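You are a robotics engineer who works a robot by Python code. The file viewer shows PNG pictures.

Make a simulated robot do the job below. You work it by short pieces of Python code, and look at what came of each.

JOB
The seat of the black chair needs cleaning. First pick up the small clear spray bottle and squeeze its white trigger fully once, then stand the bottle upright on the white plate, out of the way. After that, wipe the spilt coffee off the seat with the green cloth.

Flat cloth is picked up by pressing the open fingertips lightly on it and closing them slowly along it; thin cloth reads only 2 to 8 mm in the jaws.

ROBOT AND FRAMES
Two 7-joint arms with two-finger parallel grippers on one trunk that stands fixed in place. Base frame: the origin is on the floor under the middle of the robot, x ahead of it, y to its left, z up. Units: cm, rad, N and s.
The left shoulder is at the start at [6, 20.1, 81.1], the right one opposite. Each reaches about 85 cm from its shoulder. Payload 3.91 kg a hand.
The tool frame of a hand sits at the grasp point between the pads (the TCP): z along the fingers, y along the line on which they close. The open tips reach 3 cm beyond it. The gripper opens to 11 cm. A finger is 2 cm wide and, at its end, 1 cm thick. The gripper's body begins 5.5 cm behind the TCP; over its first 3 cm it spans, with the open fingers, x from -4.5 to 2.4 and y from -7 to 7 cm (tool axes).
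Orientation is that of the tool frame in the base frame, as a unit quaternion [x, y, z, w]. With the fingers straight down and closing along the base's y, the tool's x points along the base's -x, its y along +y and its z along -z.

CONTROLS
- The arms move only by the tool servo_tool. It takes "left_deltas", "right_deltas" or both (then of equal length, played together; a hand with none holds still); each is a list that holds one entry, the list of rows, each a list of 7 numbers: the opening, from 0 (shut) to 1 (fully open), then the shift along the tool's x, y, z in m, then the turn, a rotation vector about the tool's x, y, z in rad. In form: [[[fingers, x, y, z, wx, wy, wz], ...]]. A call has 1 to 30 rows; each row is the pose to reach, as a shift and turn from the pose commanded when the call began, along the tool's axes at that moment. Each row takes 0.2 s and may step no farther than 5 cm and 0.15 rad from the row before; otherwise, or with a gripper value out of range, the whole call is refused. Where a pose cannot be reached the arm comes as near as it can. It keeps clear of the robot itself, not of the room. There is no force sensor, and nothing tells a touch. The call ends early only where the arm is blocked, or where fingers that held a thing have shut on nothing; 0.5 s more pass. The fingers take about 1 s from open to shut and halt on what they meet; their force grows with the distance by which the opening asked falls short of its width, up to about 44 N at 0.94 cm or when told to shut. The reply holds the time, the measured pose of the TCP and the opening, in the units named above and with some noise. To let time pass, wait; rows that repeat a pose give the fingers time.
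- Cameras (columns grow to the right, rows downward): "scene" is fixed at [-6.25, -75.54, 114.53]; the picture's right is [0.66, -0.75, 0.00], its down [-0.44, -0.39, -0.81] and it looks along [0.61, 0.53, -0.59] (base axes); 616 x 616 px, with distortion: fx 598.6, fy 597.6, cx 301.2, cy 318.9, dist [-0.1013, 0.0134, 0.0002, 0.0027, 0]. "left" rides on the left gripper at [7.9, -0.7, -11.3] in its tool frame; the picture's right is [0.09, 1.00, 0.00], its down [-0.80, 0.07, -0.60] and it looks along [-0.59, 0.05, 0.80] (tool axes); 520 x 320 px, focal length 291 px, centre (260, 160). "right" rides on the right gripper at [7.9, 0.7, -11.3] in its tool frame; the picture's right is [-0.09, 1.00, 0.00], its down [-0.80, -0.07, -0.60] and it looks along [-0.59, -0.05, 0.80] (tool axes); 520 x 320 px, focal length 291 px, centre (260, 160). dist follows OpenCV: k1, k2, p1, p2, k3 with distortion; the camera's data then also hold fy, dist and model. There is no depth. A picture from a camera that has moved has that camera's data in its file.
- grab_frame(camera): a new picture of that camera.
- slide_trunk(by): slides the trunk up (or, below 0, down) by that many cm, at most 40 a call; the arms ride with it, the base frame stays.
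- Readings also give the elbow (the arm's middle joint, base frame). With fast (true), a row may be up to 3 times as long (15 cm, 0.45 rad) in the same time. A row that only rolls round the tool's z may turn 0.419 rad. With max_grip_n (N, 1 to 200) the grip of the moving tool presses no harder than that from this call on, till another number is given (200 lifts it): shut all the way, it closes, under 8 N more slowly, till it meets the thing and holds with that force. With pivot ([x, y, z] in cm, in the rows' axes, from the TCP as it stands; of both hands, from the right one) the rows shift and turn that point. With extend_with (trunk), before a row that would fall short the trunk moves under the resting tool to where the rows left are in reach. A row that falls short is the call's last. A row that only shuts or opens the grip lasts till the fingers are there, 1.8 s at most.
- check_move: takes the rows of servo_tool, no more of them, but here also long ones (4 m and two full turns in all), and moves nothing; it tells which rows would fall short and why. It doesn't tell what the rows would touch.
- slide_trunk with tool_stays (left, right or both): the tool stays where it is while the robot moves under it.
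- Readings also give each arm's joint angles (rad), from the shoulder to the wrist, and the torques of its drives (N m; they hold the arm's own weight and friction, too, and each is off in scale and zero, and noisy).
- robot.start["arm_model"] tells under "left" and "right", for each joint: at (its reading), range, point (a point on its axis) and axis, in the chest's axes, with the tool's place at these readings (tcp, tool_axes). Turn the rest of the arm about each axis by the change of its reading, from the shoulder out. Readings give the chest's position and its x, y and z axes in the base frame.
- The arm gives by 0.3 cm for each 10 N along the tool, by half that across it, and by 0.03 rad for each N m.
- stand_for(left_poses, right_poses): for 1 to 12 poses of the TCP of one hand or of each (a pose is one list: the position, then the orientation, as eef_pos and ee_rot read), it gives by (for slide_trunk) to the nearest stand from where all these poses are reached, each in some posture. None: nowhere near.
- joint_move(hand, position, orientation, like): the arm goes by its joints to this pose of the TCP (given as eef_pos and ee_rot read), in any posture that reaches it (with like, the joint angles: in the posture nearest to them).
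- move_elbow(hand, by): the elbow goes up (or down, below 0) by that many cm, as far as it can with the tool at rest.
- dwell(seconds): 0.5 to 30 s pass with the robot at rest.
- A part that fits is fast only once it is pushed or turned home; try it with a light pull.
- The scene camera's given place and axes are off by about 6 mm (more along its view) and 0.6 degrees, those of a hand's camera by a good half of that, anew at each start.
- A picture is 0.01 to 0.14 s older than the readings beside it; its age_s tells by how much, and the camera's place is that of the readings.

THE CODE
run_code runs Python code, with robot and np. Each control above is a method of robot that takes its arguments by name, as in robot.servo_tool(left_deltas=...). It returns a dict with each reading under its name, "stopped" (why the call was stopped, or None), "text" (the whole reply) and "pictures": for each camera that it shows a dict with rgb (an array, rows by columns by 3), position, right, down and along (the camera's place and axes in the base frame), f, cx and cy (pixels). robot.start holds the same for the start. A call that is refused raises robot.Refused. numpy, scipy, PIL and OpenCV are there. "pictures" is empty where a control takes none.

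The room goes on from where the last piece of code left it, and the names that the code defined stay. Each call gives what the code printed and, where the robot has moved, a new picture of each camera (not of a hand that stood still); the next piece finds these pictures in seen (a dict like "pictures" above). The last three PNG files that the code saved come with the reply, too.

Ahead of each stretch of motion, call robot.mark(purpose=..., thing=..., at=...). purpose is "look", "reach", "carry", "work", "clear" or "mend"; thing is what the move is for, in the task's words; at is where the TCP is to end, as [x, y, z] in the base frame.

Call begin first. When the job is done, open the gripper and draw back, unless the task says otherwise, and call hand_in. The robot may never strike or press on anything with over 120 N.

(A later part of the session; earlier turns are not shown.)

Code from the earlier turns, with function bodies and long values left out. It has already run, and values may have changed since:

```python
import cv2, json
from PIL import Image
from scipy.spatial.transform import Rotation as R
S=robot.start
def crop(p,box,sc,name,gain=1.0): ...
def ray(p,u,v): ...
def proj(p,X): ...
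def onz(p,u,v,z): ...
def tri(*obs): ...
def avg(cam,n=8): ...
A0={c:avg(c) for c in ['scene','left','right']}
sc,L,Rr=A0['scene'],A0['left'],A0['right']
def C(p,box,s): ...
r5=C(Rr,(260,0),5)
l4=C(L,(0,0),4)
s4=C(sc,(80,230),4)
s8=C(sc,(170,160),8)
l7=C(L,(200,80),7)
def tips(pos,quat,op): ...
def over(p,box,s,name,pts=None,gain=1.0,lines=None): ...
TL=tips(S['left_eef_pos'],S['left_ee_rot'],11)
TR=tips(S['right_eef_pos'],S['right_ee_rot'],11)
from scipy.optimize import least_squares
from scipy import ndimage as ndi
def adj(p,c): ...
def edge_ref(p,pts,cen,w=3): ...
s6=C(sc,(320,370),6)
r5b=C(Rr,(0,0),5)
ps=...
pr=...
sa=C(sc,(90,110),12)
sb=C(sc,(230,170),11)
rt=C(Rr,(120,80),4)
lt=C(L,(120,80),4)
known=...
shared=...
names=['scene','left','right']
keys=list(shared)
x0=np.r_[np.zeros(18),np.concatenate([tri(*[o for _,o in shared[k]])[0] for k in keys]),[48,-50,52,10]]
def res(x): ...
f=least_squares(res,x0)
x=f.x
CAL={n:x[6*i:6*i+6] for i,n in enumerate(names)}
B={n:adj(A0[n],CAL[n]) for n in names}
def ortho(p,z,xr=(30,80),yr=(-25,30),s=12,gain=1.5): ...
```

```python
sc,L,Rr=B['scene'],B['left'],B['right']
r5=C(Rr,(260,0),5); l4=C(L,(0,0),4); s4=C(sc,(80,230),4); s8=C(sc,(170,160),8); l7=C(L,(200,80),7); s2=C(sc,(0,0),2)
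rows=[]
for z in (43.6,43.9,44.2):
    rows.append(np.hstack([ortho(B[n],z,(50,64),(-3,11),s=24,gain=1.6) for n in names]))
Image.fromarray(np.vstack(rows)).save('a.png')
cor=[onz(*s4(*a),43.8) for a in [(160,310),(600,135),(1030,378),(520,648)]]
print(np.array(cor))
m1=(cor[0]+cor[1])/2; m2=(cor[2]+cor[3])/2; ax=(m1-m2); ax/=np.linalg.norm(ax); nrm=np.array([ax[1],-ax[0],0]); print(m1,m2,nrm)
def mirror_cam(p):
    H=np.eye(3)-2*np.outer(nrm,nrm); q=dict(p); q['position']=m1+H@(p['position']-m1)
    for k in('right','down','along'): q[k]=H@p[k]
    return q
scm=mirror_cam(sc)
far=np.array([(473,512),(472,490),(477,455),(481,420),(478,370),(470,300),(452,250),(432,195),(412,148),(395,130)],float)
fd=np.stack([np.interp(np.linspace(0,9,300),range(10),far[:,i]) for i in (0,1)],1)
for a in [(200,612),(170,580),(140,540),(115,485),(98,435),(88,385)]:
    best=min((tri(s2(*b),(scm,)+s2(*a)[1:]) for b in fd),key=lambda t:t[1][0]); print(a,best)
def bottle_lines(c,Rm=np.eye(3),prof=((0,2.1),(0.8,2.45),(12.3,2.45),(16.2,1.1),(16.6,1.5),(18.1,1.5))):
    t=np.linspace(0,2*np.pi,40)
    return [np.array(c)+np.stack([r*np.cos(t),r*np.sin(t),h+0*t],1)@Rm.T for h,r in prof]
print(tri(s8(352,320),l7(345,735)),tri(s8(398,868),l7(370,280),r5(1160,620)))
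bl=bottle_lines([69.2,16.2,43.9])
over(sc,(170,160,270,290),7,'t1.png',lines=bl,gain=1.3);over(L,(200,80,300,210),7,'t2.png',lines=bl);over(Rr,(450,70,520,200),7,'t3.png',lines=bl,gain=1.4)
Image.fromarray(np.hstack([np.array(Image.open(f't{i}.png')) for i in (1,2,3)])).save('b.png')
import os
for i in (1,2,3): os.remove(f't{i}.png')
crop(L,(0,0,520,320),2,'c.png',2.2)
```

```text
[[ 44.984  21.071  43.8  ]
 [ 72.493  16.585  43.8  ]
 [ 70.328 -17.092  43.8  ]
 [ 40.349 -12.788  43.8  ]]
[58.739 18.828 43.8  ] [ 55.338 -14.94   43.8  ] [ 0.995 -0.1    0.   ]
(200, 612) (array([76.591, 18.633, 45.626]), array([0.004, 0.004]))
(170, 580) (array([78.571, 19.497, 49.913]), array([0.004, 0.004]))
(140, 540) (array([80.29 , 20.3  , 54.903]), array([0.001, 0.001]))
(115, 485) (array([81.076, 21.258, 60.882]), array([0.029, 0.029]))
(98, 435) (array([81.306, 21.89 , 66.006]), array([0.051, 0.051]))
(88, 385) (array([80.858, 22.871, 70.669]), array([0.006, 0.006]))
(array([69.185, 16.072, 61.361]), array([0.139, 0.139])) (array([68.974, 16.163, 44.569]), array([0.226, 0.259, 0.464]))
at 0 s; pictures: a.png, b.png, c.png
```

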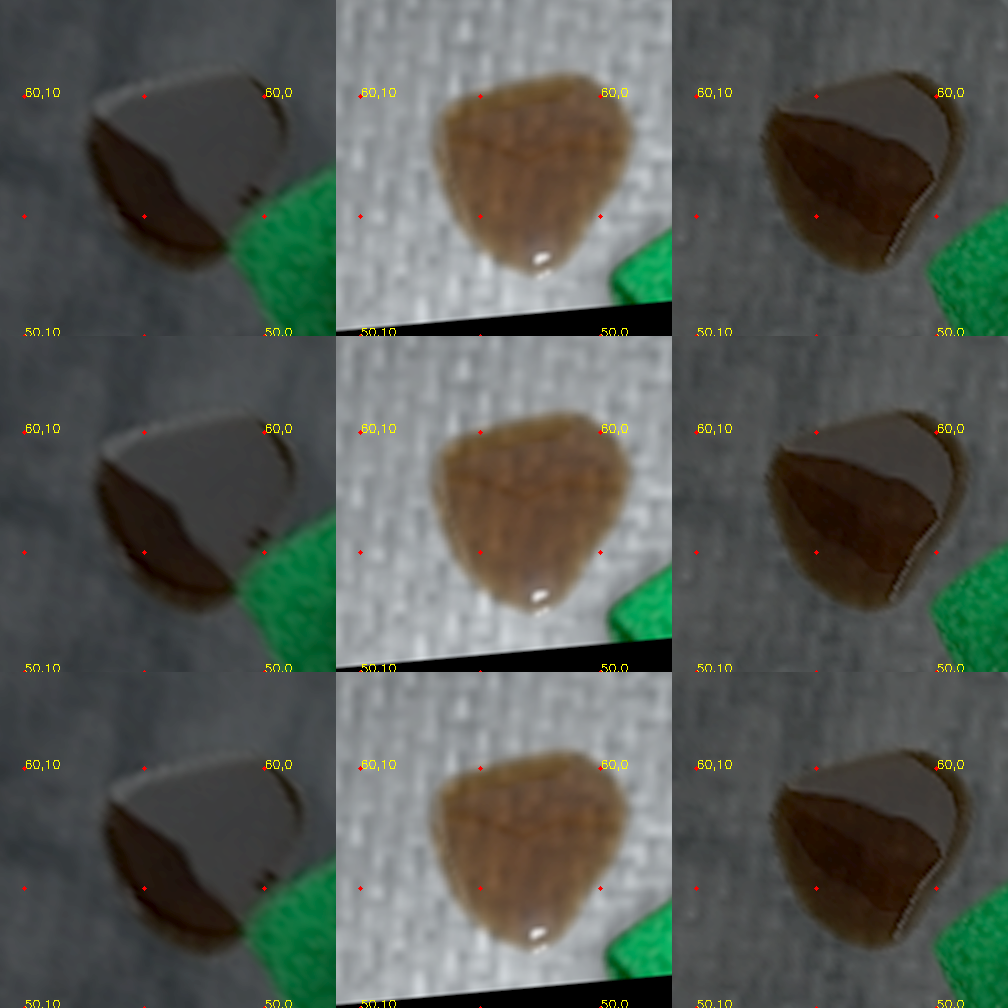

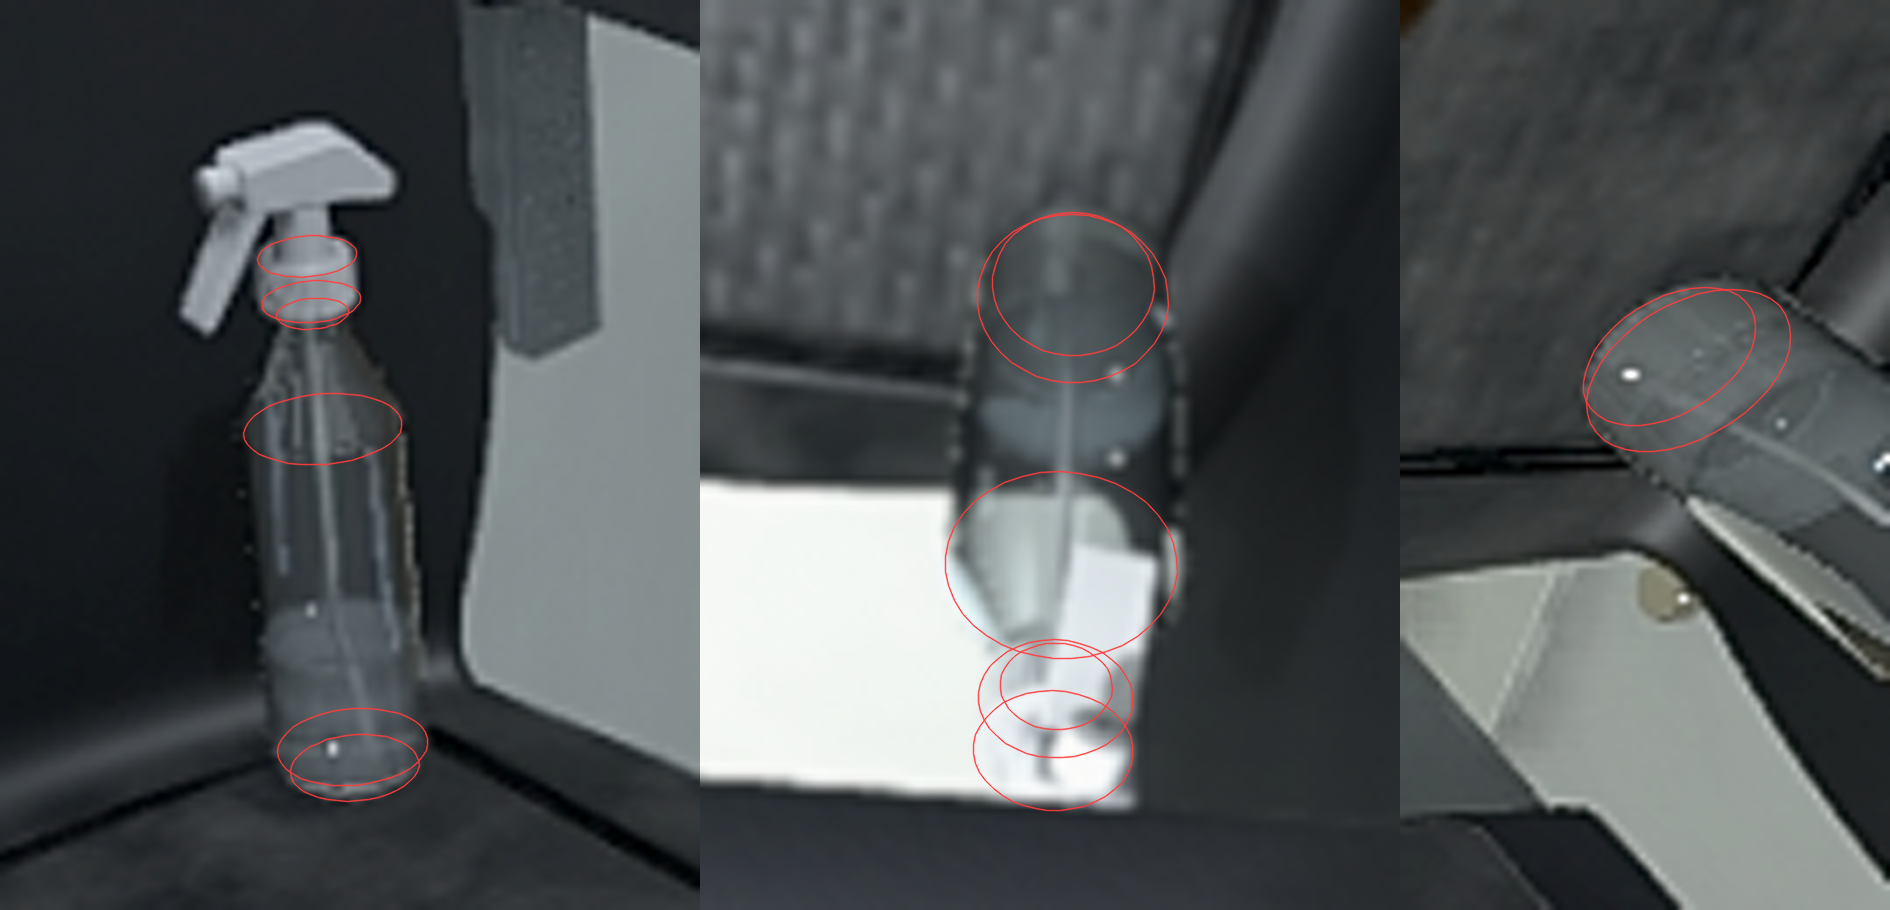

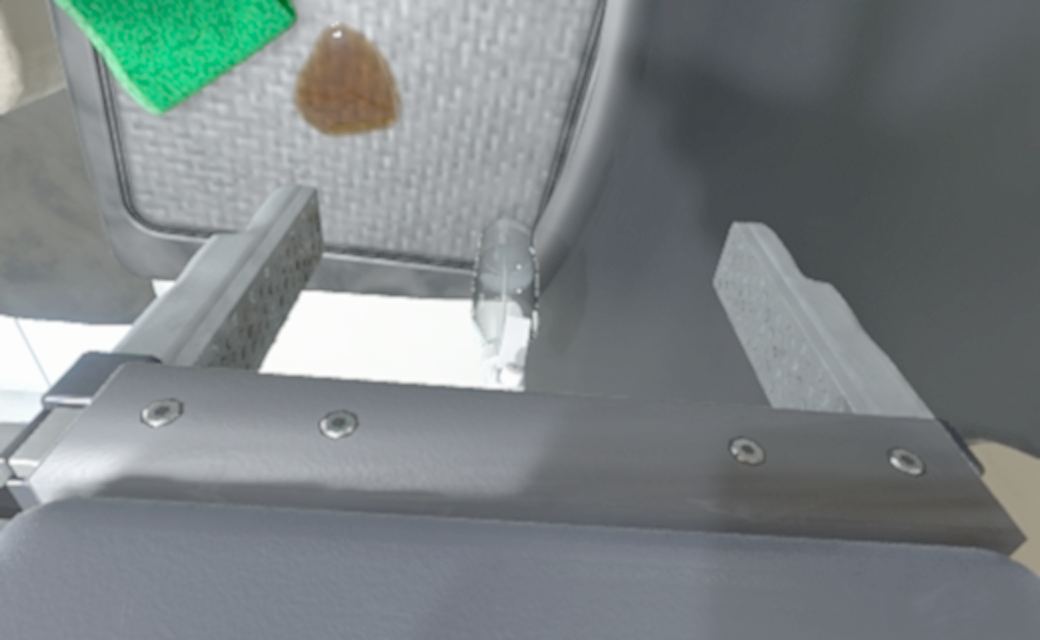

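```python
from scipy.spatial.transform import Slerp, RotationSpline
from scipy.interpolate import PchipInterpolator, CubicSpline
s7=C(sc,(170,160),7)
for b in [(660,440),(655,520),(640,600)]:
    print('shadow on back',min((tri(l7(*b),s7(165+max(0,520-v)*.4,v)) for v in range(430,700,3)),key=lambda t:t[1][0]))
print('top of back',tri(s2(385,128),(scm,)+s2(95,200)[1:]))
def ori(az,pitch):
    a,p=np.radians([az,pitch]); z=np.array([np.cos(p)*np.cos(a),np.cos(p)*np.sin(a),-np.sin(p)]); y=np.array([-np.sin(a),np.cos(a),0])
    return R.from_matrix(np.stack([np.cross(y,z),y,z],1))
CMD={h:[np.array(S[h+'_eef_pos'],float),R.from_quat(S[h+'_ee_rot']),1.0] for h in('left','right')}
def rel(h,poses):
    p0,r0,_=CMD[h]
    return [[float(o)]+list(map(float,r0.inv().apply(np.array(p)-p0)/100))+list(map(float,(r0.inv()*r).as_rotvec())) for p,r,o in poses]
AM=S['arm_model']
def fk(h,q,chest=None):
    m=AM[h]; T=np.eye(4); pts=[]
    for i in range(7):
        p=np.array(m['point'][i]); a=np.array(m['axis'][i]); a=a/np.linalg.norm(a)
        pts.append(T[:3,:3]@p+T[:3,3]); M=R.from_rotvec(a*(q[i]-m['at'][i])).as_matrix(); G=np.eye(4); G[:3,:3]=M; G[:3,3]=p-M@p; T=T@G
    c=np.array(S['chest position'] if chest is None else chest)
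    return T[:3,:3]@m['tcp']+T[:3,3]+c,R.from_matrix(T[:3,:3]@np.array(m['tool_axes']).T),np.array(pts)+c
def ik(h,p,r,q0):
    lo,hi=np.array(AM[h]['range']).T
    def e(q):
        a,b,_=fk(h,q); return np.r_[a-p,30*(b*r.inv()).as_rotvec(),0.3*(q-q0)]
    f=least_squares(e,np.clip(q0,lo+.01,hi-.01),bounds=(lo,hi)); return f.x,np.linalg.norm(f.fun[:6]),fk(h,f.x)[2]
BOT=np.array([69.05,16.2,43.9]); RB0=R.from_euler('z',167,degrees=True)
RG=ori(58,25); PG=BOT+[0,0,7.8]-RG.apply([0,0,0.7])
G_p=RB0.inv().apply(PG-BOT); G_r=RB0.inv()*RG
Lr=ori(90,20); Lp=np.array([1.2,0,17.4])-Lr.apply([0,0,1.5])
qR=np.array(S['right_joint angles']);qL=np.array(S['left_joint angles'])
qg,e,pts=ik('right',PG,RG,qR); print('grasp',PG,qg,e,pts[3],pts[5])
for collar,az,tilt in [((60,-5,68),180,20),((60,-5,68),170,25),((60,-7,68),160,30),((58,-7,68),155,35),((60,-7,70),150,35),((62,-5,68),165,30)]:
    rb=R.from_euler('ZY',[az,tilt],degrees=True); b=np.array(collar)-rb.apply([0,0,17.4])
    a=ik('right',b+rb.apply(G_p),rb*G_r,qg); c=ik('left',b+rb.apply(Lp),rb*Lr,qL)
    print(collar,az,tilt,'\n R',a[0],round(a[1],2),a[2][3],a[2][5],'\n L',c[0],round(c[1],2),c[2][3],c[2][5])
```

```text
shadow on back (array([68.169, 22.819, 51.903]), array([0.008, 0.008]))
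shadow on back (array([69.251, 22.718, 53.561]), array([0.009, 0.009]))
shadow on back (array([70.216, 22.727, 54.153]), array([0.698, 0.698]))
top of back (array([75.5  , 26.882, 86.24 ]), array([0.36, 0.36]))
grasp [68.714 15.662 51.996] [ 0.138  1.847  1.023  0.781 -0.569  0.224 -1.177] 0.027238508319856025 [ 38.225 -21.028  71.154] [58.855 -0.093 60.676]
(60, -5, 68) 180 20 
 R [ 0.799  1.673  1.238  1.337 -0.687  0.492 -1.66 ] 0.0 [ 29.472 -41.444  69.839] [ 54.343 -23.167  65.252] 
 L [ 0.56   1.504  1.213  1.341 -0.523  0.679 -1.657] 0.01 [34.566 37.904 77.297] [56.295 15.668 74.672]
(60, -5, 68) 170 25 
 R [ 0.835  1.656  1.181  1.459 -0.808  0.204 -1.554] 0.0 [ 28.613 -42.457  70.057] [ 51.533 -21.954  64.769] 
 L [ 0.492  1.5    1.167  1.181 -0.359  0.889 -1.931] 0.01 [35.716 36.07  78.115] [59.384 16.097 74.323]
(60, -7, 68) 160 30 
 R [ 0.852  1.562  1.05   1.558 -0.866 -0.1   -1.447] 0.01 [ 28.253 -43.999  72.89 ] [ 49.004 -22.332  64.31 ] 
 L [ 0.357  1.512  1.082  0.979 -0.216  1.088 -2.157] 0.01 [37.604 32.062 79.141] [62.553 14.066 73.926]
(58, -7, 68) 155 35 
 R [ 0.836  1.48   0.921  1.67  -0.799 -0.357 -1.493] 0.01 [ 28.572 -44.499  75.645] [ 46.02  -21.461  63.878] 
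 L [-0.159  1.265 -0.214  1.016 -1.995 -1.416  0.285] 0.02 [37.797 19.006 92.624] [61.912 13.975 73.477]
(60, -7, 70) 150 35 
 R [ 0.745  1.39   0.859  1.672 -0.633 -0.477 -1.504] 0.01 [ 30.42  -43.263  79.32 ] [ 46.806 -20.362  65.877] 
 L [ 0.229  1.498  0.978  0.757 -0.075  1.346 -2.333] 0.01 [38.819 28.333 80.995] [65.738 13.552 75.484]
(62, -5, 68) 165 30 
 R [ 0.806  1.679  1.189  1.416 -0.871  0.102 -1.558] 0.0 [ 29.266 -41.523  69.569] [ 52.379 -21.23   64.312] 
 L [ 0.397  1.504  1.097  0.982 -0.228  1.041 -2.136] 0.01 [37.1   33.306 78.97 ] [62.708 16.209 73.927]
at 0 s; pictures: none, as the robot has not moved
```

```python
def path(h,wps,v=4.0,w=0.13,n=None,ramp=2.5):
    W=[tuple(CMD[h])]+[(np.array(p,float),r,o) for p,r,o in wps]
    d=[max(np.linalg.norm(b[0]-a[0])/v,(a[1].inv()*b[1]).magnitude()/w,1e-3) for a,b in zip(W,W[1:])]
    s=np.r_[0,np.cumsum(d)]
    fp=PchipInterpolator(s,np.array([a[0] for a in W])); fr=Slerp(s,R.concatenate([a[1] for a in W]))
    ss=np.linspace(0,s[-1],400); pp=fp(ss); rr=fr(ss)
    c=np.r_[0,np.cumsum(np.maximum(np.maximum(np.linalg.norm(np.diff(pp,axis=0),axis=1)/v,(rr[:-1].inv()*rr[1:]).magnitude()/w),1e-9))]
    prof=lambda n:np.minimum(1,np.minimum(np.arange(1,n+1),np.arange(n,0,-1))/ramp)
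    if n is None:
        n=1
        while prof(n).sum()<c[-1]: n+=1
    t=np.clip(np.interp(np.cumsum(prof(n))/prof(n).sum()*c[-1],c,ss),0,s[-1])
    return [(fp(u),fr(u),float(np.interp(u,s,[a[2] for a in W]))) for u in t]
LAST=S
def play(left=None,right=None,**kw):
    global LAST
    a={}
    if left: a['left_deltas']=[rel('left',left)]
    if right: a['right_deltas']=[rel('right',right)]
    r=robot.servo_tool(**a,**kw); LAST=r
    for h,p in(('left',left),('right',right)):
        if p:
            CMD[h]=list(p[-1])
            print(h,'pos',r[h+'_eef_pos'],'err',np.array(r[h+'_eef_pos'])-p[-1][0],(R.from_quat(r[h+'_ee_rot'])*p[-1][1].inv()).as_rotvec(),'open',r[h+'_opening'],'\n elbow',r[h+'_elbow'],'q',r[h+'_joint angles'],'\n tau',r[h+'_joint torques'])
    print('stopped',r['stopped'],'t',r['time'],'chest',r['chest position'])
    return r
def check(left=None,right=None):
    a={}
    if left: a['left_deltas']=[rel('left',left)]
    if right: a['right_deltas']=[rel('right',right)]
    r=robot.check_move(**a); print(r['text']); return r
hd=np.array([np.cos(np.radians(58)),np.sin(np.radians(58)),0])
PRE=PG-7*hd+[0,0,1.5]
pa=path('right',[(PRE-7*hd+[0,0,5],ori(52,32),.75),(PRE,RG,.72)])
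print(len(pa))
Lr=ori(90,15)*R.from_euler('z',np.pi); Lp=np.array([1.2,0,17.4])-Lr.apply([0,0,1.5])
rb=R.from_euler('ZY',[165,35],degrees=True); b=np.array([63,-8,66])-rb.apply([0,0,17.4])
r=check(right=pa+[(PG,RG,.72),(PG+[0,-2,5],RG,.4),(b+rb.apply(G_p),rb*G_r,.4),(np.array([46,-51,57]),ori(0,25),.4)])
print(r.keys())
check(left=path('left',[(b+rb.apply(Lp),rb*Lr,.8)]))
c=ik('left',b+rb.apply(Lp),rb*Lr,qL); print(c)
for p,r_,o in pa: print(p,p+r_.apply([7.9,.7,-11.3]))
```

```text
15
every row is in reach
dict_keys(['stopped', 'text', 'every row is in reach', 'pictures'])
every row is in reach
(array([0.152, 1.457, 0.521, 0.802, 0.52 , 1.158, 0.556]), np.float64(0.0073710606793976), array([[ 6.02 , 14.77 , 66.14 ],
       [ 5.987, 20.3  , 81.26 ],
       [15.94 , 22.128, 81.845],
       [39.178, 26.395, 83.198],
       [47.241, 22.314, 78.972],
       [64.393, 13.626, 69.982],
       [63.646,  6.826, 68.497]]))
[ 47.363 -23.461  80.263] [ 39.091 -23.187  91.313]
[ 48.237 -21.422  78.7  ] [ 39.243 -22.021  89.157]
[ 49.379 -18.873  76.727] [ 39.618 -20.589  86.337]
[ 50.572 -16.324  74.733] [ 40.204 -19.169  83.394]
[ 51.811 -13.773  72.722] [ 41.006 -17.747  80.34 ]
[ 53.094 -11.222  70.694] [ 42.026 -16.305  77.193]
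[54.416 -8.669 68.649] [ 43.265 -14.828  73.971]
[55.773 -6.117 66.591] [ 44.719 -13.3    70.691]
[57.161 -3.564 64.519] [ 46.384 -11.706  67.373]
[58.576 -1.01  62.436] [ 48.251 -10.033  64.036]
[60.015  1.545 60.343] [50.309 -8.267 60.7  ]
[61.479  4.108 58.233] [52.511 -6.358 57.432]
[63.048  6.681 56.079] [54.599 -4.129 54.551]
[64.35   8.713 54.357] [56.335 -2.33  52.257]
[65.004  9.726 53.496] [57.214 -1.42  51.112]
at 0 s; pictures: scene
```

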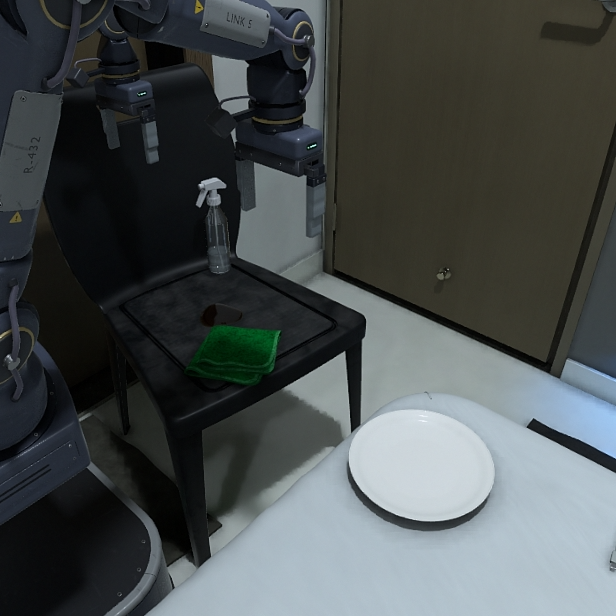

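```python
robot.mark(purpose='reach',thing='small clear spray bottle',at=list(map(float,PG)))
r=play(right=pa)
def cam(n,k=3): return adj(avg(n,k),CAL[n])
R1=cam('right'); S1=cam('scene'); L1=cam('left')
over(R1,(0,0,520,320),3,'a.png',lines=bottle_lines(BOT),gain=1.3)
T1=tips(r['right_eef_pos'],r['right_ee_rot'],r['right_opening'])
over(S1,(130,160,300,330),6,'b.png',T1,gain=1.4)
over(L1,(100,20,320,210),5,'c.png',T1,gain=1.2)
```

```text
right pos [64.85, 9.67, 53.71] err [-0.154 -0.056  0.214] [ 0.004 -0.003 -0.001] open 7.91 
 elbow [37.55, -29.86, 73.47] q [0.351, 1.689, 0.937, 1.171, -0.935, 0.101, -0.775] 
 tau [-7.55, -13.73, 5.09, 0.4, 0.13, -0.5, 0.07]
stopped None t 4.2 chest [0.2, 0.17, 81.23]
at 4 s; pictures: scene, right, a.png, b.png, c.png
```

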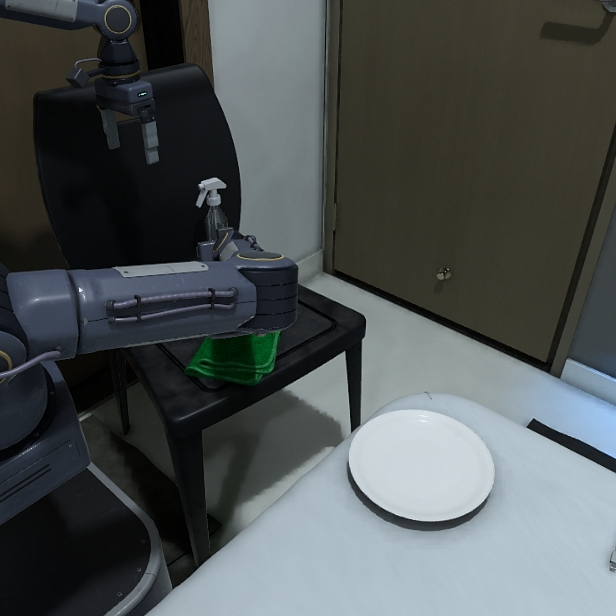

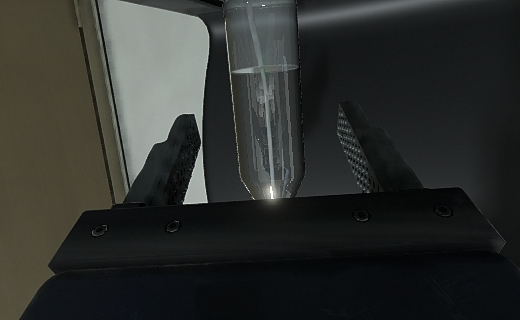

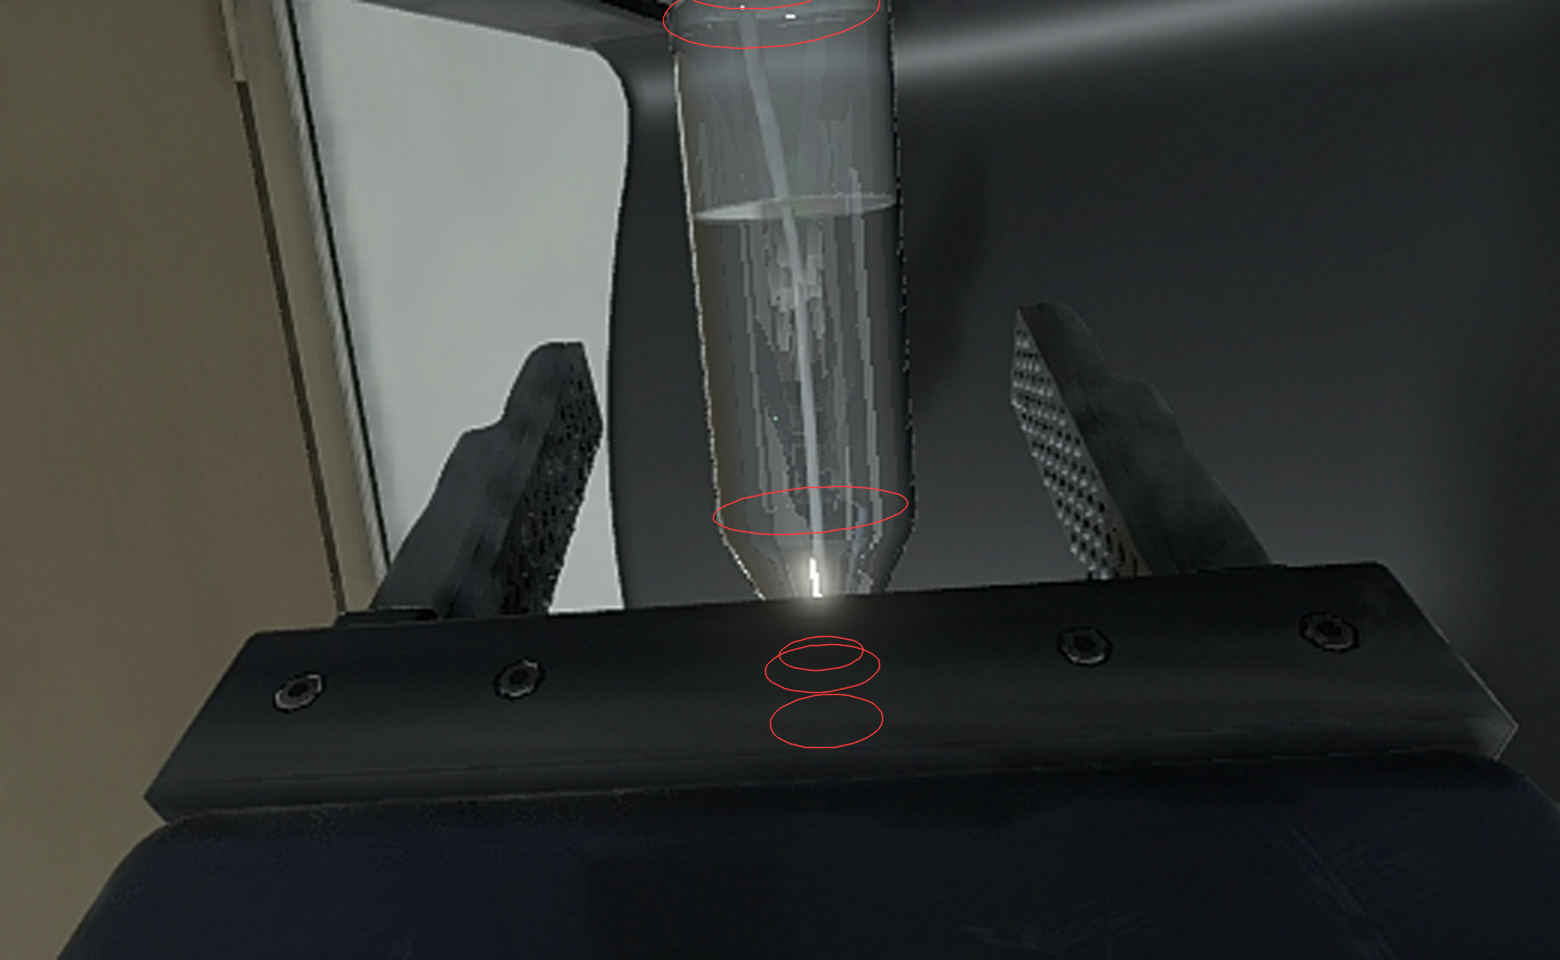

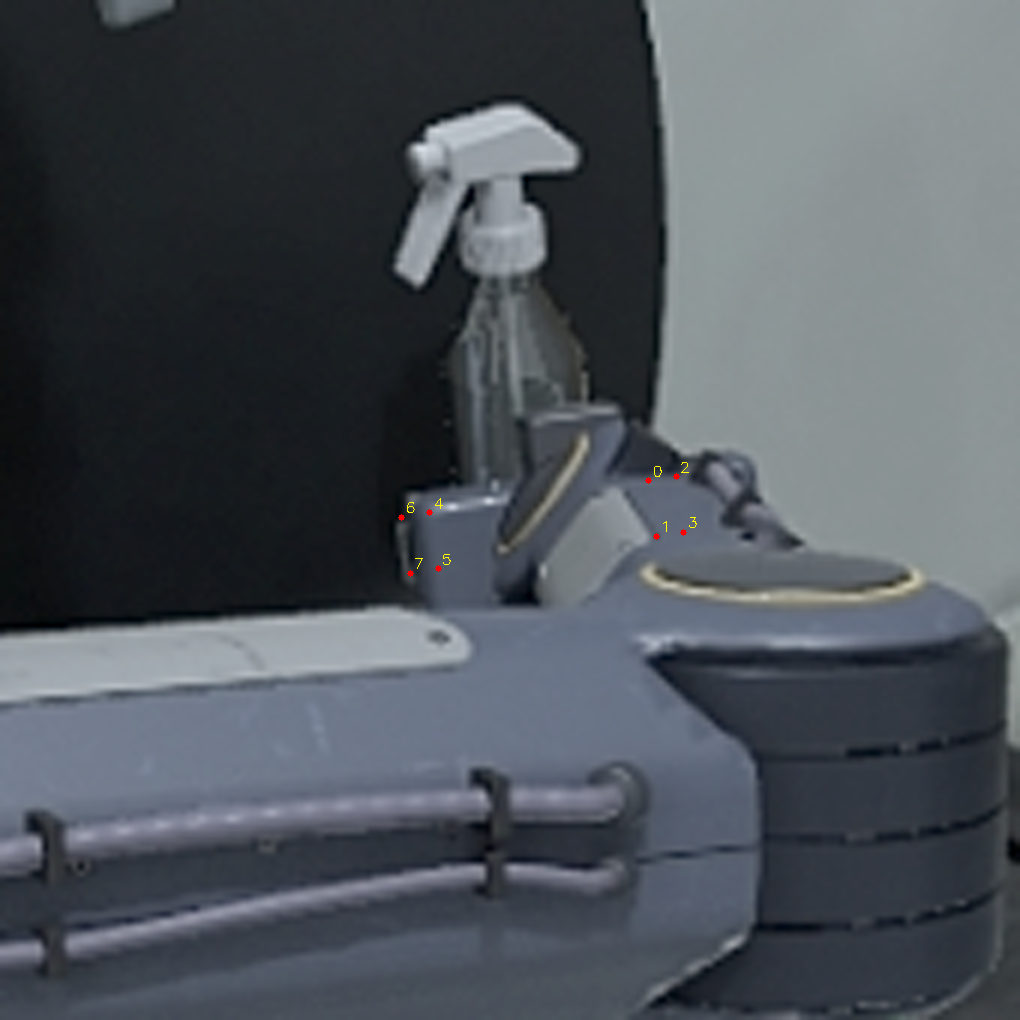

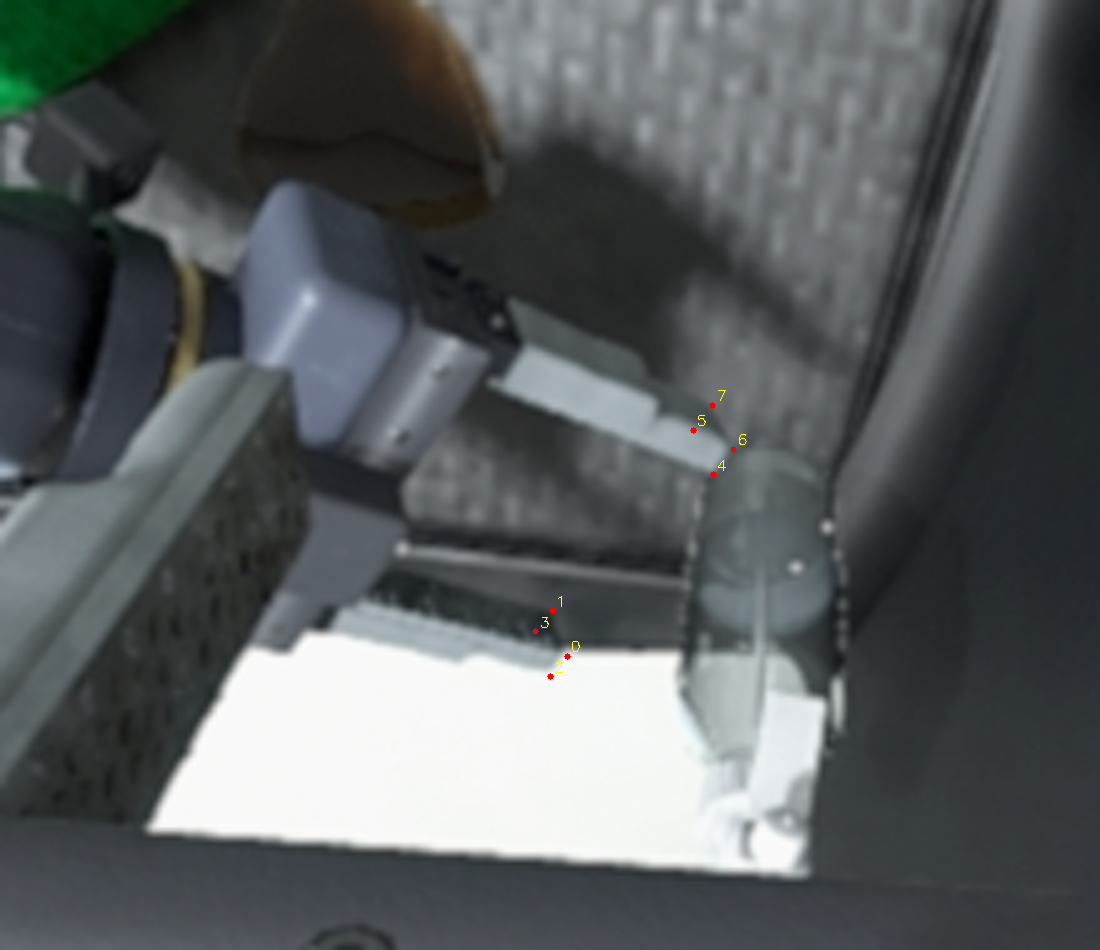

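```python
BOT=np.array([68.9,16.27,43.9])
PG=BOT+[0,0,7.8]-RG.apply([0,0,0.5])
robot.mark(purpose='reach',thing='small clear spray bottle',at=list(map(float,PG)))
pa=path('right',[(PG,RG,.70)],v=2.5)
r=play(right=pa+[(PG,RG,0.0)],max_grip_n=25)
R2=cam('right'); S2=cam('scene'); L2=cam('left')
over(R2,(0,0,520,320),2,'a.png',lines=bottle_lines(BOT),gain=1.3)
over(S2,(170,160,270,290),8,'b.png',lines=bottle_lines(BOT),gain=1.3)
over(L2,(200,80,320,210),7,'c.png',gain=1.0)
```

```text
right pos [68.7, 15.97, 52.1] err [0.04  0.084 0.189] [-0.001 -0.002  0.002] open 4.95 
 elbow [37.87, -21.89, 69.25] q [0.162, 1.883, 1.147, 0.805, -0.927, 0.25, -0.941] 
 tau [-6.83, -14.66, 4.0, 0.65, 0.21, -0.27, -0.04]
stopped None t 7.4 chest [0.2, 0.19, 81.24]
at 7 s; pictures: scene, right, a.png, b.png, c.png
```

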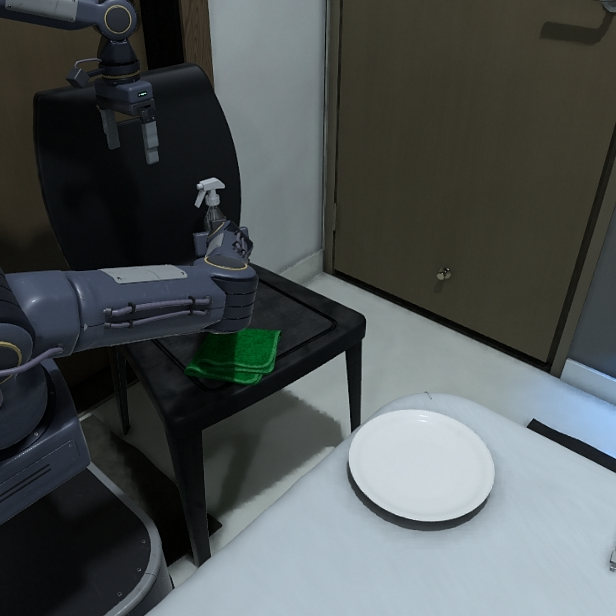

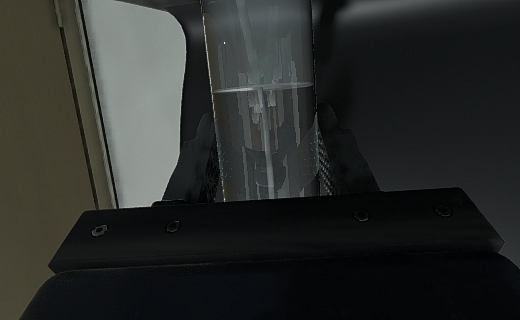

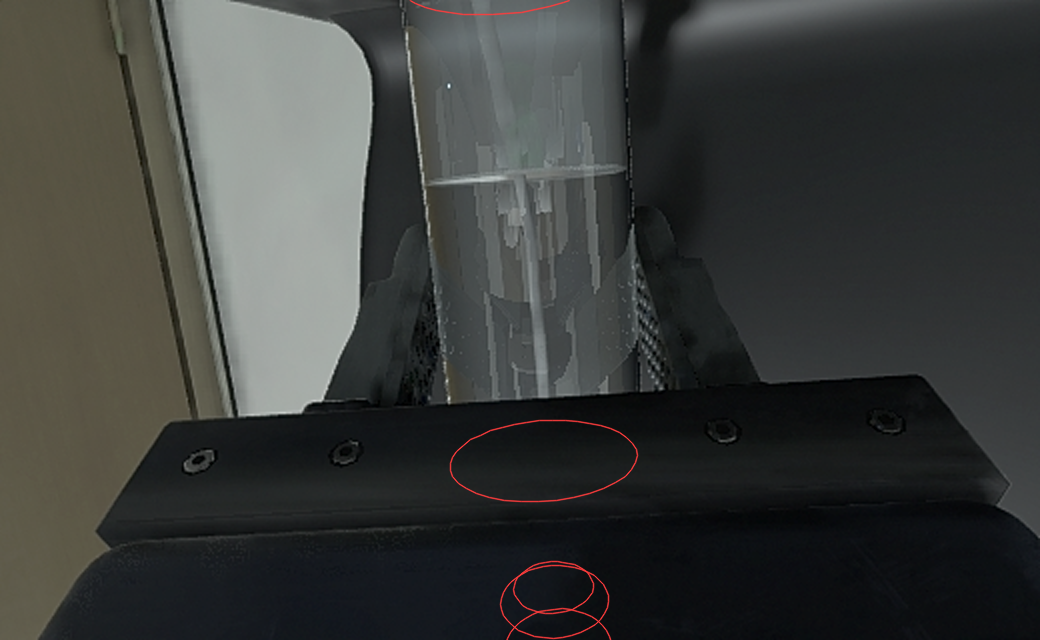

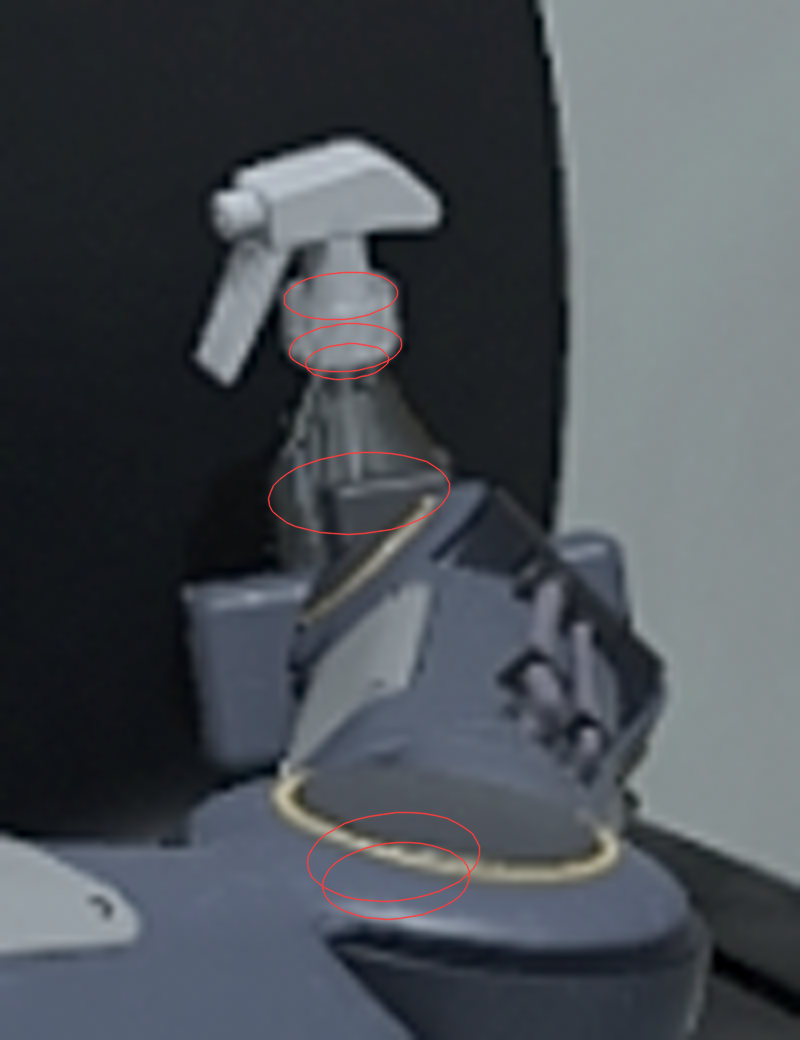

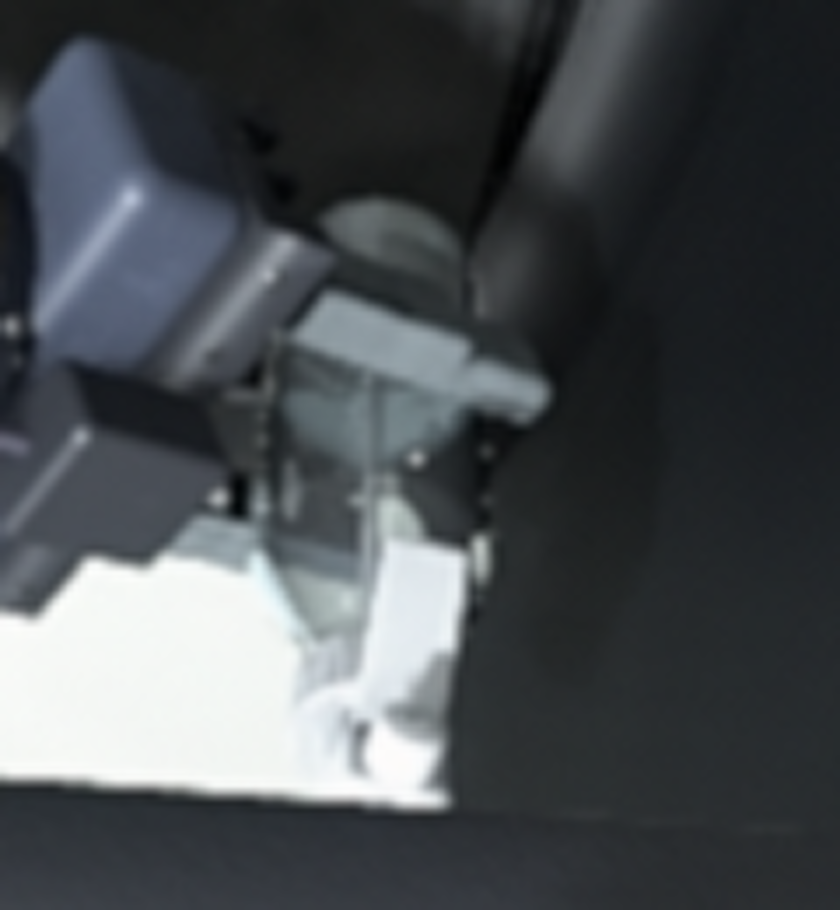

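```python
pG=np.array(r['right_eef_pos']); rG=R.from_quat(r['right_ee_rot'])
G_p=RB0.inv().apply(pG-BOT); G_r=RB0.inv()*rG; print(G_p)
def sim(h,q,poses):
    out=[]; q=np.array(q,float); pp,rr,_=fk(h,q)
    for p,r_,o in poses:
        sl=Slerp([0,1],R.concatenate([rr,r_]))
        for t in (.34,.67,1): q,e,pts=ik(h,pp+(p-pp)*t,sl(t),q)
        pp,rr=p,r_; out.append((q,e,pts))
    return out
sv=CMD['right']; CMD['right']=[np.array(S['right_eef_pos']),R.from_quat(S['right_ee_rot']),1]
o=sim('right',qR,path('right',[(PRE-7*hd+[0,0,5],ori(52,32),.75),(PRE,RG,.72)])); CMD['right']=sv
print('sim right',o[-1][0],o[-1][2][3])
for a in [(41,185),(35,150),(33,120),(34,98)]:
    X=min((tri(s2(*b_),(scm,)+a) for b_ in fd),key=lambda t:t[1][0])[0]; print('near edge',X-2*nrm*((X-m1)@nrm))
for collar,az,tilt,lp in [((63,-8,66),165,35,15),((63,-12,66),160,35,15),((63,-12,66),160,35,25),((61,-13,66),150,35,25),((60,-14,66),145,35,25),((59,-15,66),140,35,25)]:
    Lr=ori(90,lp)*R.from_euler('z',np.pi); Lp=np.array([1.2,0,17.4])-Lr.apply([0,0,1.5])
    rb=R.from_euler('ZY',[az,tilt],degrees=True); b=np.array(collar)-rb.apply([0,0,17.4])
    pl=b+rb.apply(Lp); rl=rb*Lr
    o=sim('left',qL,path('left',[(pl-rl.apply([0,0,6]),rl,.8),(pl,rl,.8)]))
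    o2=sim('right',r['right_joint angles'],path('right',[(b+rb.apply(G_p),rb*G_r,0)]))
    print(collar,az,tilt,lp,'\n L',o[-1][0],round(o[-1][1],2),'elb',o[-1][2][3],'wr',o[-1][2][5],'\n  elbows',np.array([k[2][3] for k in o[::3]]).round().tolist(),'\n R',o2[-1][0],o2[-1][2][3],o2[-1][2][5])
```

```text
[0.127 0.337 8.2  ]
sim right [ 0.358  1.714  0.959  1.15  -0.943  0.124 -0.794] [ 37.345 -29.34   72.791]
near edge [37.963 27.817 71.909]
near edge [39.127 29.33  77.956]
near edge [40.512 30.274 82.989]
near edge [42.176 31.408 86.152]
(63, -8, 66) 165 35 15 
 L [0.113 1.437 0.409 0.801 0.643 1.184 0.513] 0.0 elb [39.271 25.381 84.254] wr [64.4   13.625 69.977] 
  elbows [[24.0, 26.0, 109.0], [30.0, 27.0, 104.0], [35.0, 28.0, 97.0], [37.0, 28.0, 91.0], [38.0, 28.0, 86.0], [39.0, 25.0, 84.0]] 
 R [ 0.875  1.906  1.467  1.304 -1.139  0.331 -1.656] [ 26.49  -39.187  62.466] [ 53.784 -24.071  62.021]
(63, -12, 66) 160 35 15 
 L [0.013 1.552 0.428 0.58  0.587 1.296 0.596] 0.0 elb [39.78 20.93 81.76] wr [66.279  9.421 69.978] 
  elbows [[24.0, 26.0, 109.0], [32.0, 27.0, 102.0], [37.0, 26.0, 94.0], [39.0, 25.0, 87.0], [40.0, 23.0, 82.0]] 
 R [ 0.958  1.878  1.452  1.35  -1.183  0.286 -1.591] [ 24.565 -41.257  62.695] [ 52.418 -27.207  62.022]
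(63, -12, 66) 160 35 25 
 L [0.008 1.403 0.37  0.822 0.587 1.056 0.582] 0.0 elb [39.307 22.48  86.519] wr [63.888  8.896 72.93 ] 
  elbows [[24.0, 26.0, 109.0], [30.0, 27.0, 104.0], [35.0, 27.0, 98.0], [37.0, 26.0, 93.0], [39.0, 25.0, 88.0]] 
 R [ 0.958  1.878  1.452  1.35  -1.183  0.286 -1.591] [ 24.565 -41.257  62.695] [ 52.418 -27.207  62.022]
(61, -13, 66) 150 35 25 
 L [-0.037  1.477  0.373  0.664  0.512  1.265  0.602] 0.0 elb [39.611 20.224 84.73 ] wr [65.504  7.424 72.93 ] 
  elbows [[24.0, 26.0, 109.0], [32.0, 26.0, 103.0], [36.0, 25.0, 95.0], [39.0, 24.0, 89.0], [40.0, 21.0, 85.0]] 
 R [ 0.747  1.344  0.671  1.546 -1.069 -0.515 -0.988] [ 30.151 -43.618  80.78 ] [ 47.941 -26.142  62.025]
(60, -14, 66) 145 35 25 
 L [-0.073  1.531  0.381  0.555  0.476  1.375  0.616] 0.0 elb [39.668 18.429 83.436] wr [66.267  5.954 72.93 ] 
  elbows [[25.0, 26.0, 109.0], [32.0, 25.0, 102.0], [37.0, 24.0, 94.0], [39.0, 22.0, 87.0], [40.0, 19.0, 83.0]] 
 R [ 0.675  1.262  0.515  1.628 -0.878 -0.695 -1.026] [ 31.124 -42.411  84.072] [ 45.845 -25.953  62.025]
(59, -15, 66) 140 35 25 
 L [-0.118  1.599  0.393  0.417  0.443  1.497  0.633] 0.0 elb [39.542 16.241 81.8  ] wr [66.982  4.331 72.93 ] 
  elbows [[25.0, 26.0, 109.0], [32.0, 24.0, 102.0], [37.0, 22.0, 93.0], [40.0, 19.0, 85.0], [40.0, 16.0, 81.0]] 
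 R [ 0.619  1.213  0.406  1.704 -0.735 -0.839 -1.05 ] [ 31.752 -41.313  86.16 ] [ 43.857 -25.674  62.025]
at 7 s; pictures: none, as the robot has not moved
```

```python
edge=np.array([[76.6,18.6,45.6],[78.6,19.5,49.9],[80.3,20.3,54.9],[81.1,21.3,60.9],[81.3,21.9,66],[80.9,22.9,70.7],[80,24.8,78],[78.9,26,83],[77.4,27,86.2],[74,27.8,87.3]])
BACK=[]
for t in np.linspace(0,9,30):
    e=np.array([np.interp(t,range(10),edge[:,i]) for i in range(3)]); e2=e-2*nrm*((e-m1)@nrm)
    for u in np.linspace(0,1,30): BACK.append(e+(e2-e)*u+ax*(2.0*4*u*(1-u)-0.5))
BACK=np.array(BACK)
def segd(a,b,P):
    t=np.clip((P-a)@(b-a)/((b-a)@(b-a)),0,1); return np.linalg.norm(P-a-t[:,None]*(b-a),axis=1).min()
def clr(o): return round(min(min(segd(k[2][1],k[2][3],BACK),segd(k[2][3],k[2][5],BACK)) for k in o),1)
_fk=fk; CH=np.array(S['chest position'],float)
def fk(h,q,chest=None): return _fk(h,q,CH)
for up in (7,10):
  CH=np.array(S['chest position'])+[0,0,up]; svl=list(CMD['left']); svr=list(CMD['right'])
  CMD['left']=[svl[0]+[0,0,up]]+svl[1:]; CMD['right']=[svr[0]+[0,0,up]]+svr[1:]
  for collar,az,tilt,lp in [((63,-8,66),160,35,20),((61,-10,67),150,35,20),((60,-10,66),145,40,25),((58,-11,67),140,40,25)]:
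    Lr=ori(90,lp)*R.from_euler('z',np.pi); Lp=np.array([1.2,0,17.4])-Lr.apply([0,0,1.5])
    rb=R.from_euler('ZY',[az,tilt],degrees=True); b=np.array(collar)-rb.apply([0,0,17.4])
    pl=b+rb.apply(Lp); rl=rb*Lr
    o=sim('left',qL,path('left',[(pl-rl.apply([0,0,6]),rl,.8),(pl,rl,.8)]))
    o2=sim('right',r['right_joint angles'],path('right',[(b+rb.apply(G_p),rb*G_r,0)]))
    print(up,collar,az,tilt,lp,'clear',clr(o),'\n L',o[-1][0],round(o[-1][1],2),'elb',o[-1][2][3],'wr',o[-1][2][5],'\n R',o2[-1][0],o2[-1][2][3],o2[-1][2][5],'cam',b+rb.apply(G_p)+(rb*G_r).apply([7.9,.7,-11.3]),'base',b)
  CMD['left']=svl; CMD['right']=svr
CH=np.array(S['chest position'],float)
```

```text
7 (63, -8, 66) 160 35 20 clear 4.3 
 L [0.105 1.595 0.394 0.626 0.545 1.235 0.493] 0.0 elb [39.597 23.349 86.345] wr [65.095 13.238 71.477] 
 R [ 0.906  2.059  1.468  1.213 -1.047  0.268 -1.906] [ 24.445 -36.626  65.355] [ 52.416 -23.205  62.022] cam [ 60.819 -20.998  53.539] base [ 72.378 -11.413  51.747]
7 (61, -10, 67) 150 35 20 clear 7.4 
 L [0.022 1.675 0.401 0.426 0.479 1.451 0.542] 0.0 elb [39.606 19.79  84.774] wr [66.752 10.551 72.477] 
 R [ 0.722  1.527  0.66   1.432 -1.104 -0.55  -1.053] [ 31.352 -41.455  82.08 ] [ 47.941 -23.141  63.025] cam [ 56.595 -22.422  54.539] base [ 69.643 -14.99   52.747]
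7 (60, -10, 66) 145 40 25 clear 7.0 
 L [0.036 1.633 0.39  0.536 0.451 1.377 0.411] 0.0 elb [39.706 20.717 85.926] wr [65.792 10.286 72.353] 
 R [ 0.632  1.492  0.492  1.471 -0.921 -0.791 -1.15 ] [ 33.183 -39.606  84.018] [ 46.144 -22.162  61.626] cam [ 55.411 -22.609  53.795] base [ 69.162 -16.415  52.671]
7 (58, -11, 67) 140 40 25 clear 8.2 
 L [0.008 1.616 0.385 0.56  0.437 1.425 0.402] 0.0 elb [39.757 20.034 86.786] wr [65.538  8.704 73.353] 
 R [ 0.571  1.41   0.365  1.606 -0.742 -0.977 -1.18 ] [ 34.06  -38.788  87.25 ] [ 43.136 -21.908  62.626] cam [ 52.33  -23.161  54.795] base [ 66.568 -18.189  53.671]
10 (63, -8, 66) 160 35 20 clear 4.9 
 L [0.108 1.681 0.401 0.531 0.524 1.263 0.478] 0.0 elb [39.399 22.427 86.601] wr [65.095 13.238 71.477] 
 R [ 0.889  2.059  1.397  1.127 -0.638  0.26  -2.295] [ 24.847 -36.324  68.466] [ 52.414 -23.203  62.022] cam [ 60.819 -20.998  53.539] base [ 72.378 -11.413  51.747]
10 (61, -10, 67) 150 35 20 clear 8.1 
 L [0.014 1.78  0.41  0.285 0.461 1.501 0.535] 0.0 elb [39.064 18.316 84.584] wr [66.752 10.551 72.477] 
 R [ 0.763  1.631  0.708  1.355 -1.224 -0.513 -1.035] [ 30.387 -41.212  81.436] [ 47.941 -23.141  63.025] cam [ 56.595 -22.422  54.539] base [ 69.643 -14.99   52.747]
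10 (60, -10, 66) 145 40 25 clear 7.6 
 L [0.036 1.724 0.396 0.429 0.432 1.41  0.395] 0.0 elb [39.384 19.651 86.079] wr [65.792 10.286 72.353] 
 R [ 0.669  1.585  0.522  1.39  -1.006 -0.767 -1.144] [ 32.509 -39.521  83.681] [ 46.144 -22.162  61.626] cam [ 55.411 -22.609  53.795] base [ 69.162 -16.415  52.671]
10 (58, -11, 67) 140 40 25 clear 8.8 
 L [0.011 1.702 0.39  0.465 0.418 1.451 0.384] 0.0 elb [39.505 19.106 87.049] wr [65.538  8.704 73.353] 
 R [ 0.608  1.499  0.382  1.529 -0.806 -0.963 -1.185] [ 33.677 -38.904  87.025] [ 43.136 -21.908  62.626] cam [ 52.33  -23.161  54.795] base [ 66.568 -18.189  53.671]
at 7 s; pictures: none, as the robot has not moved
```

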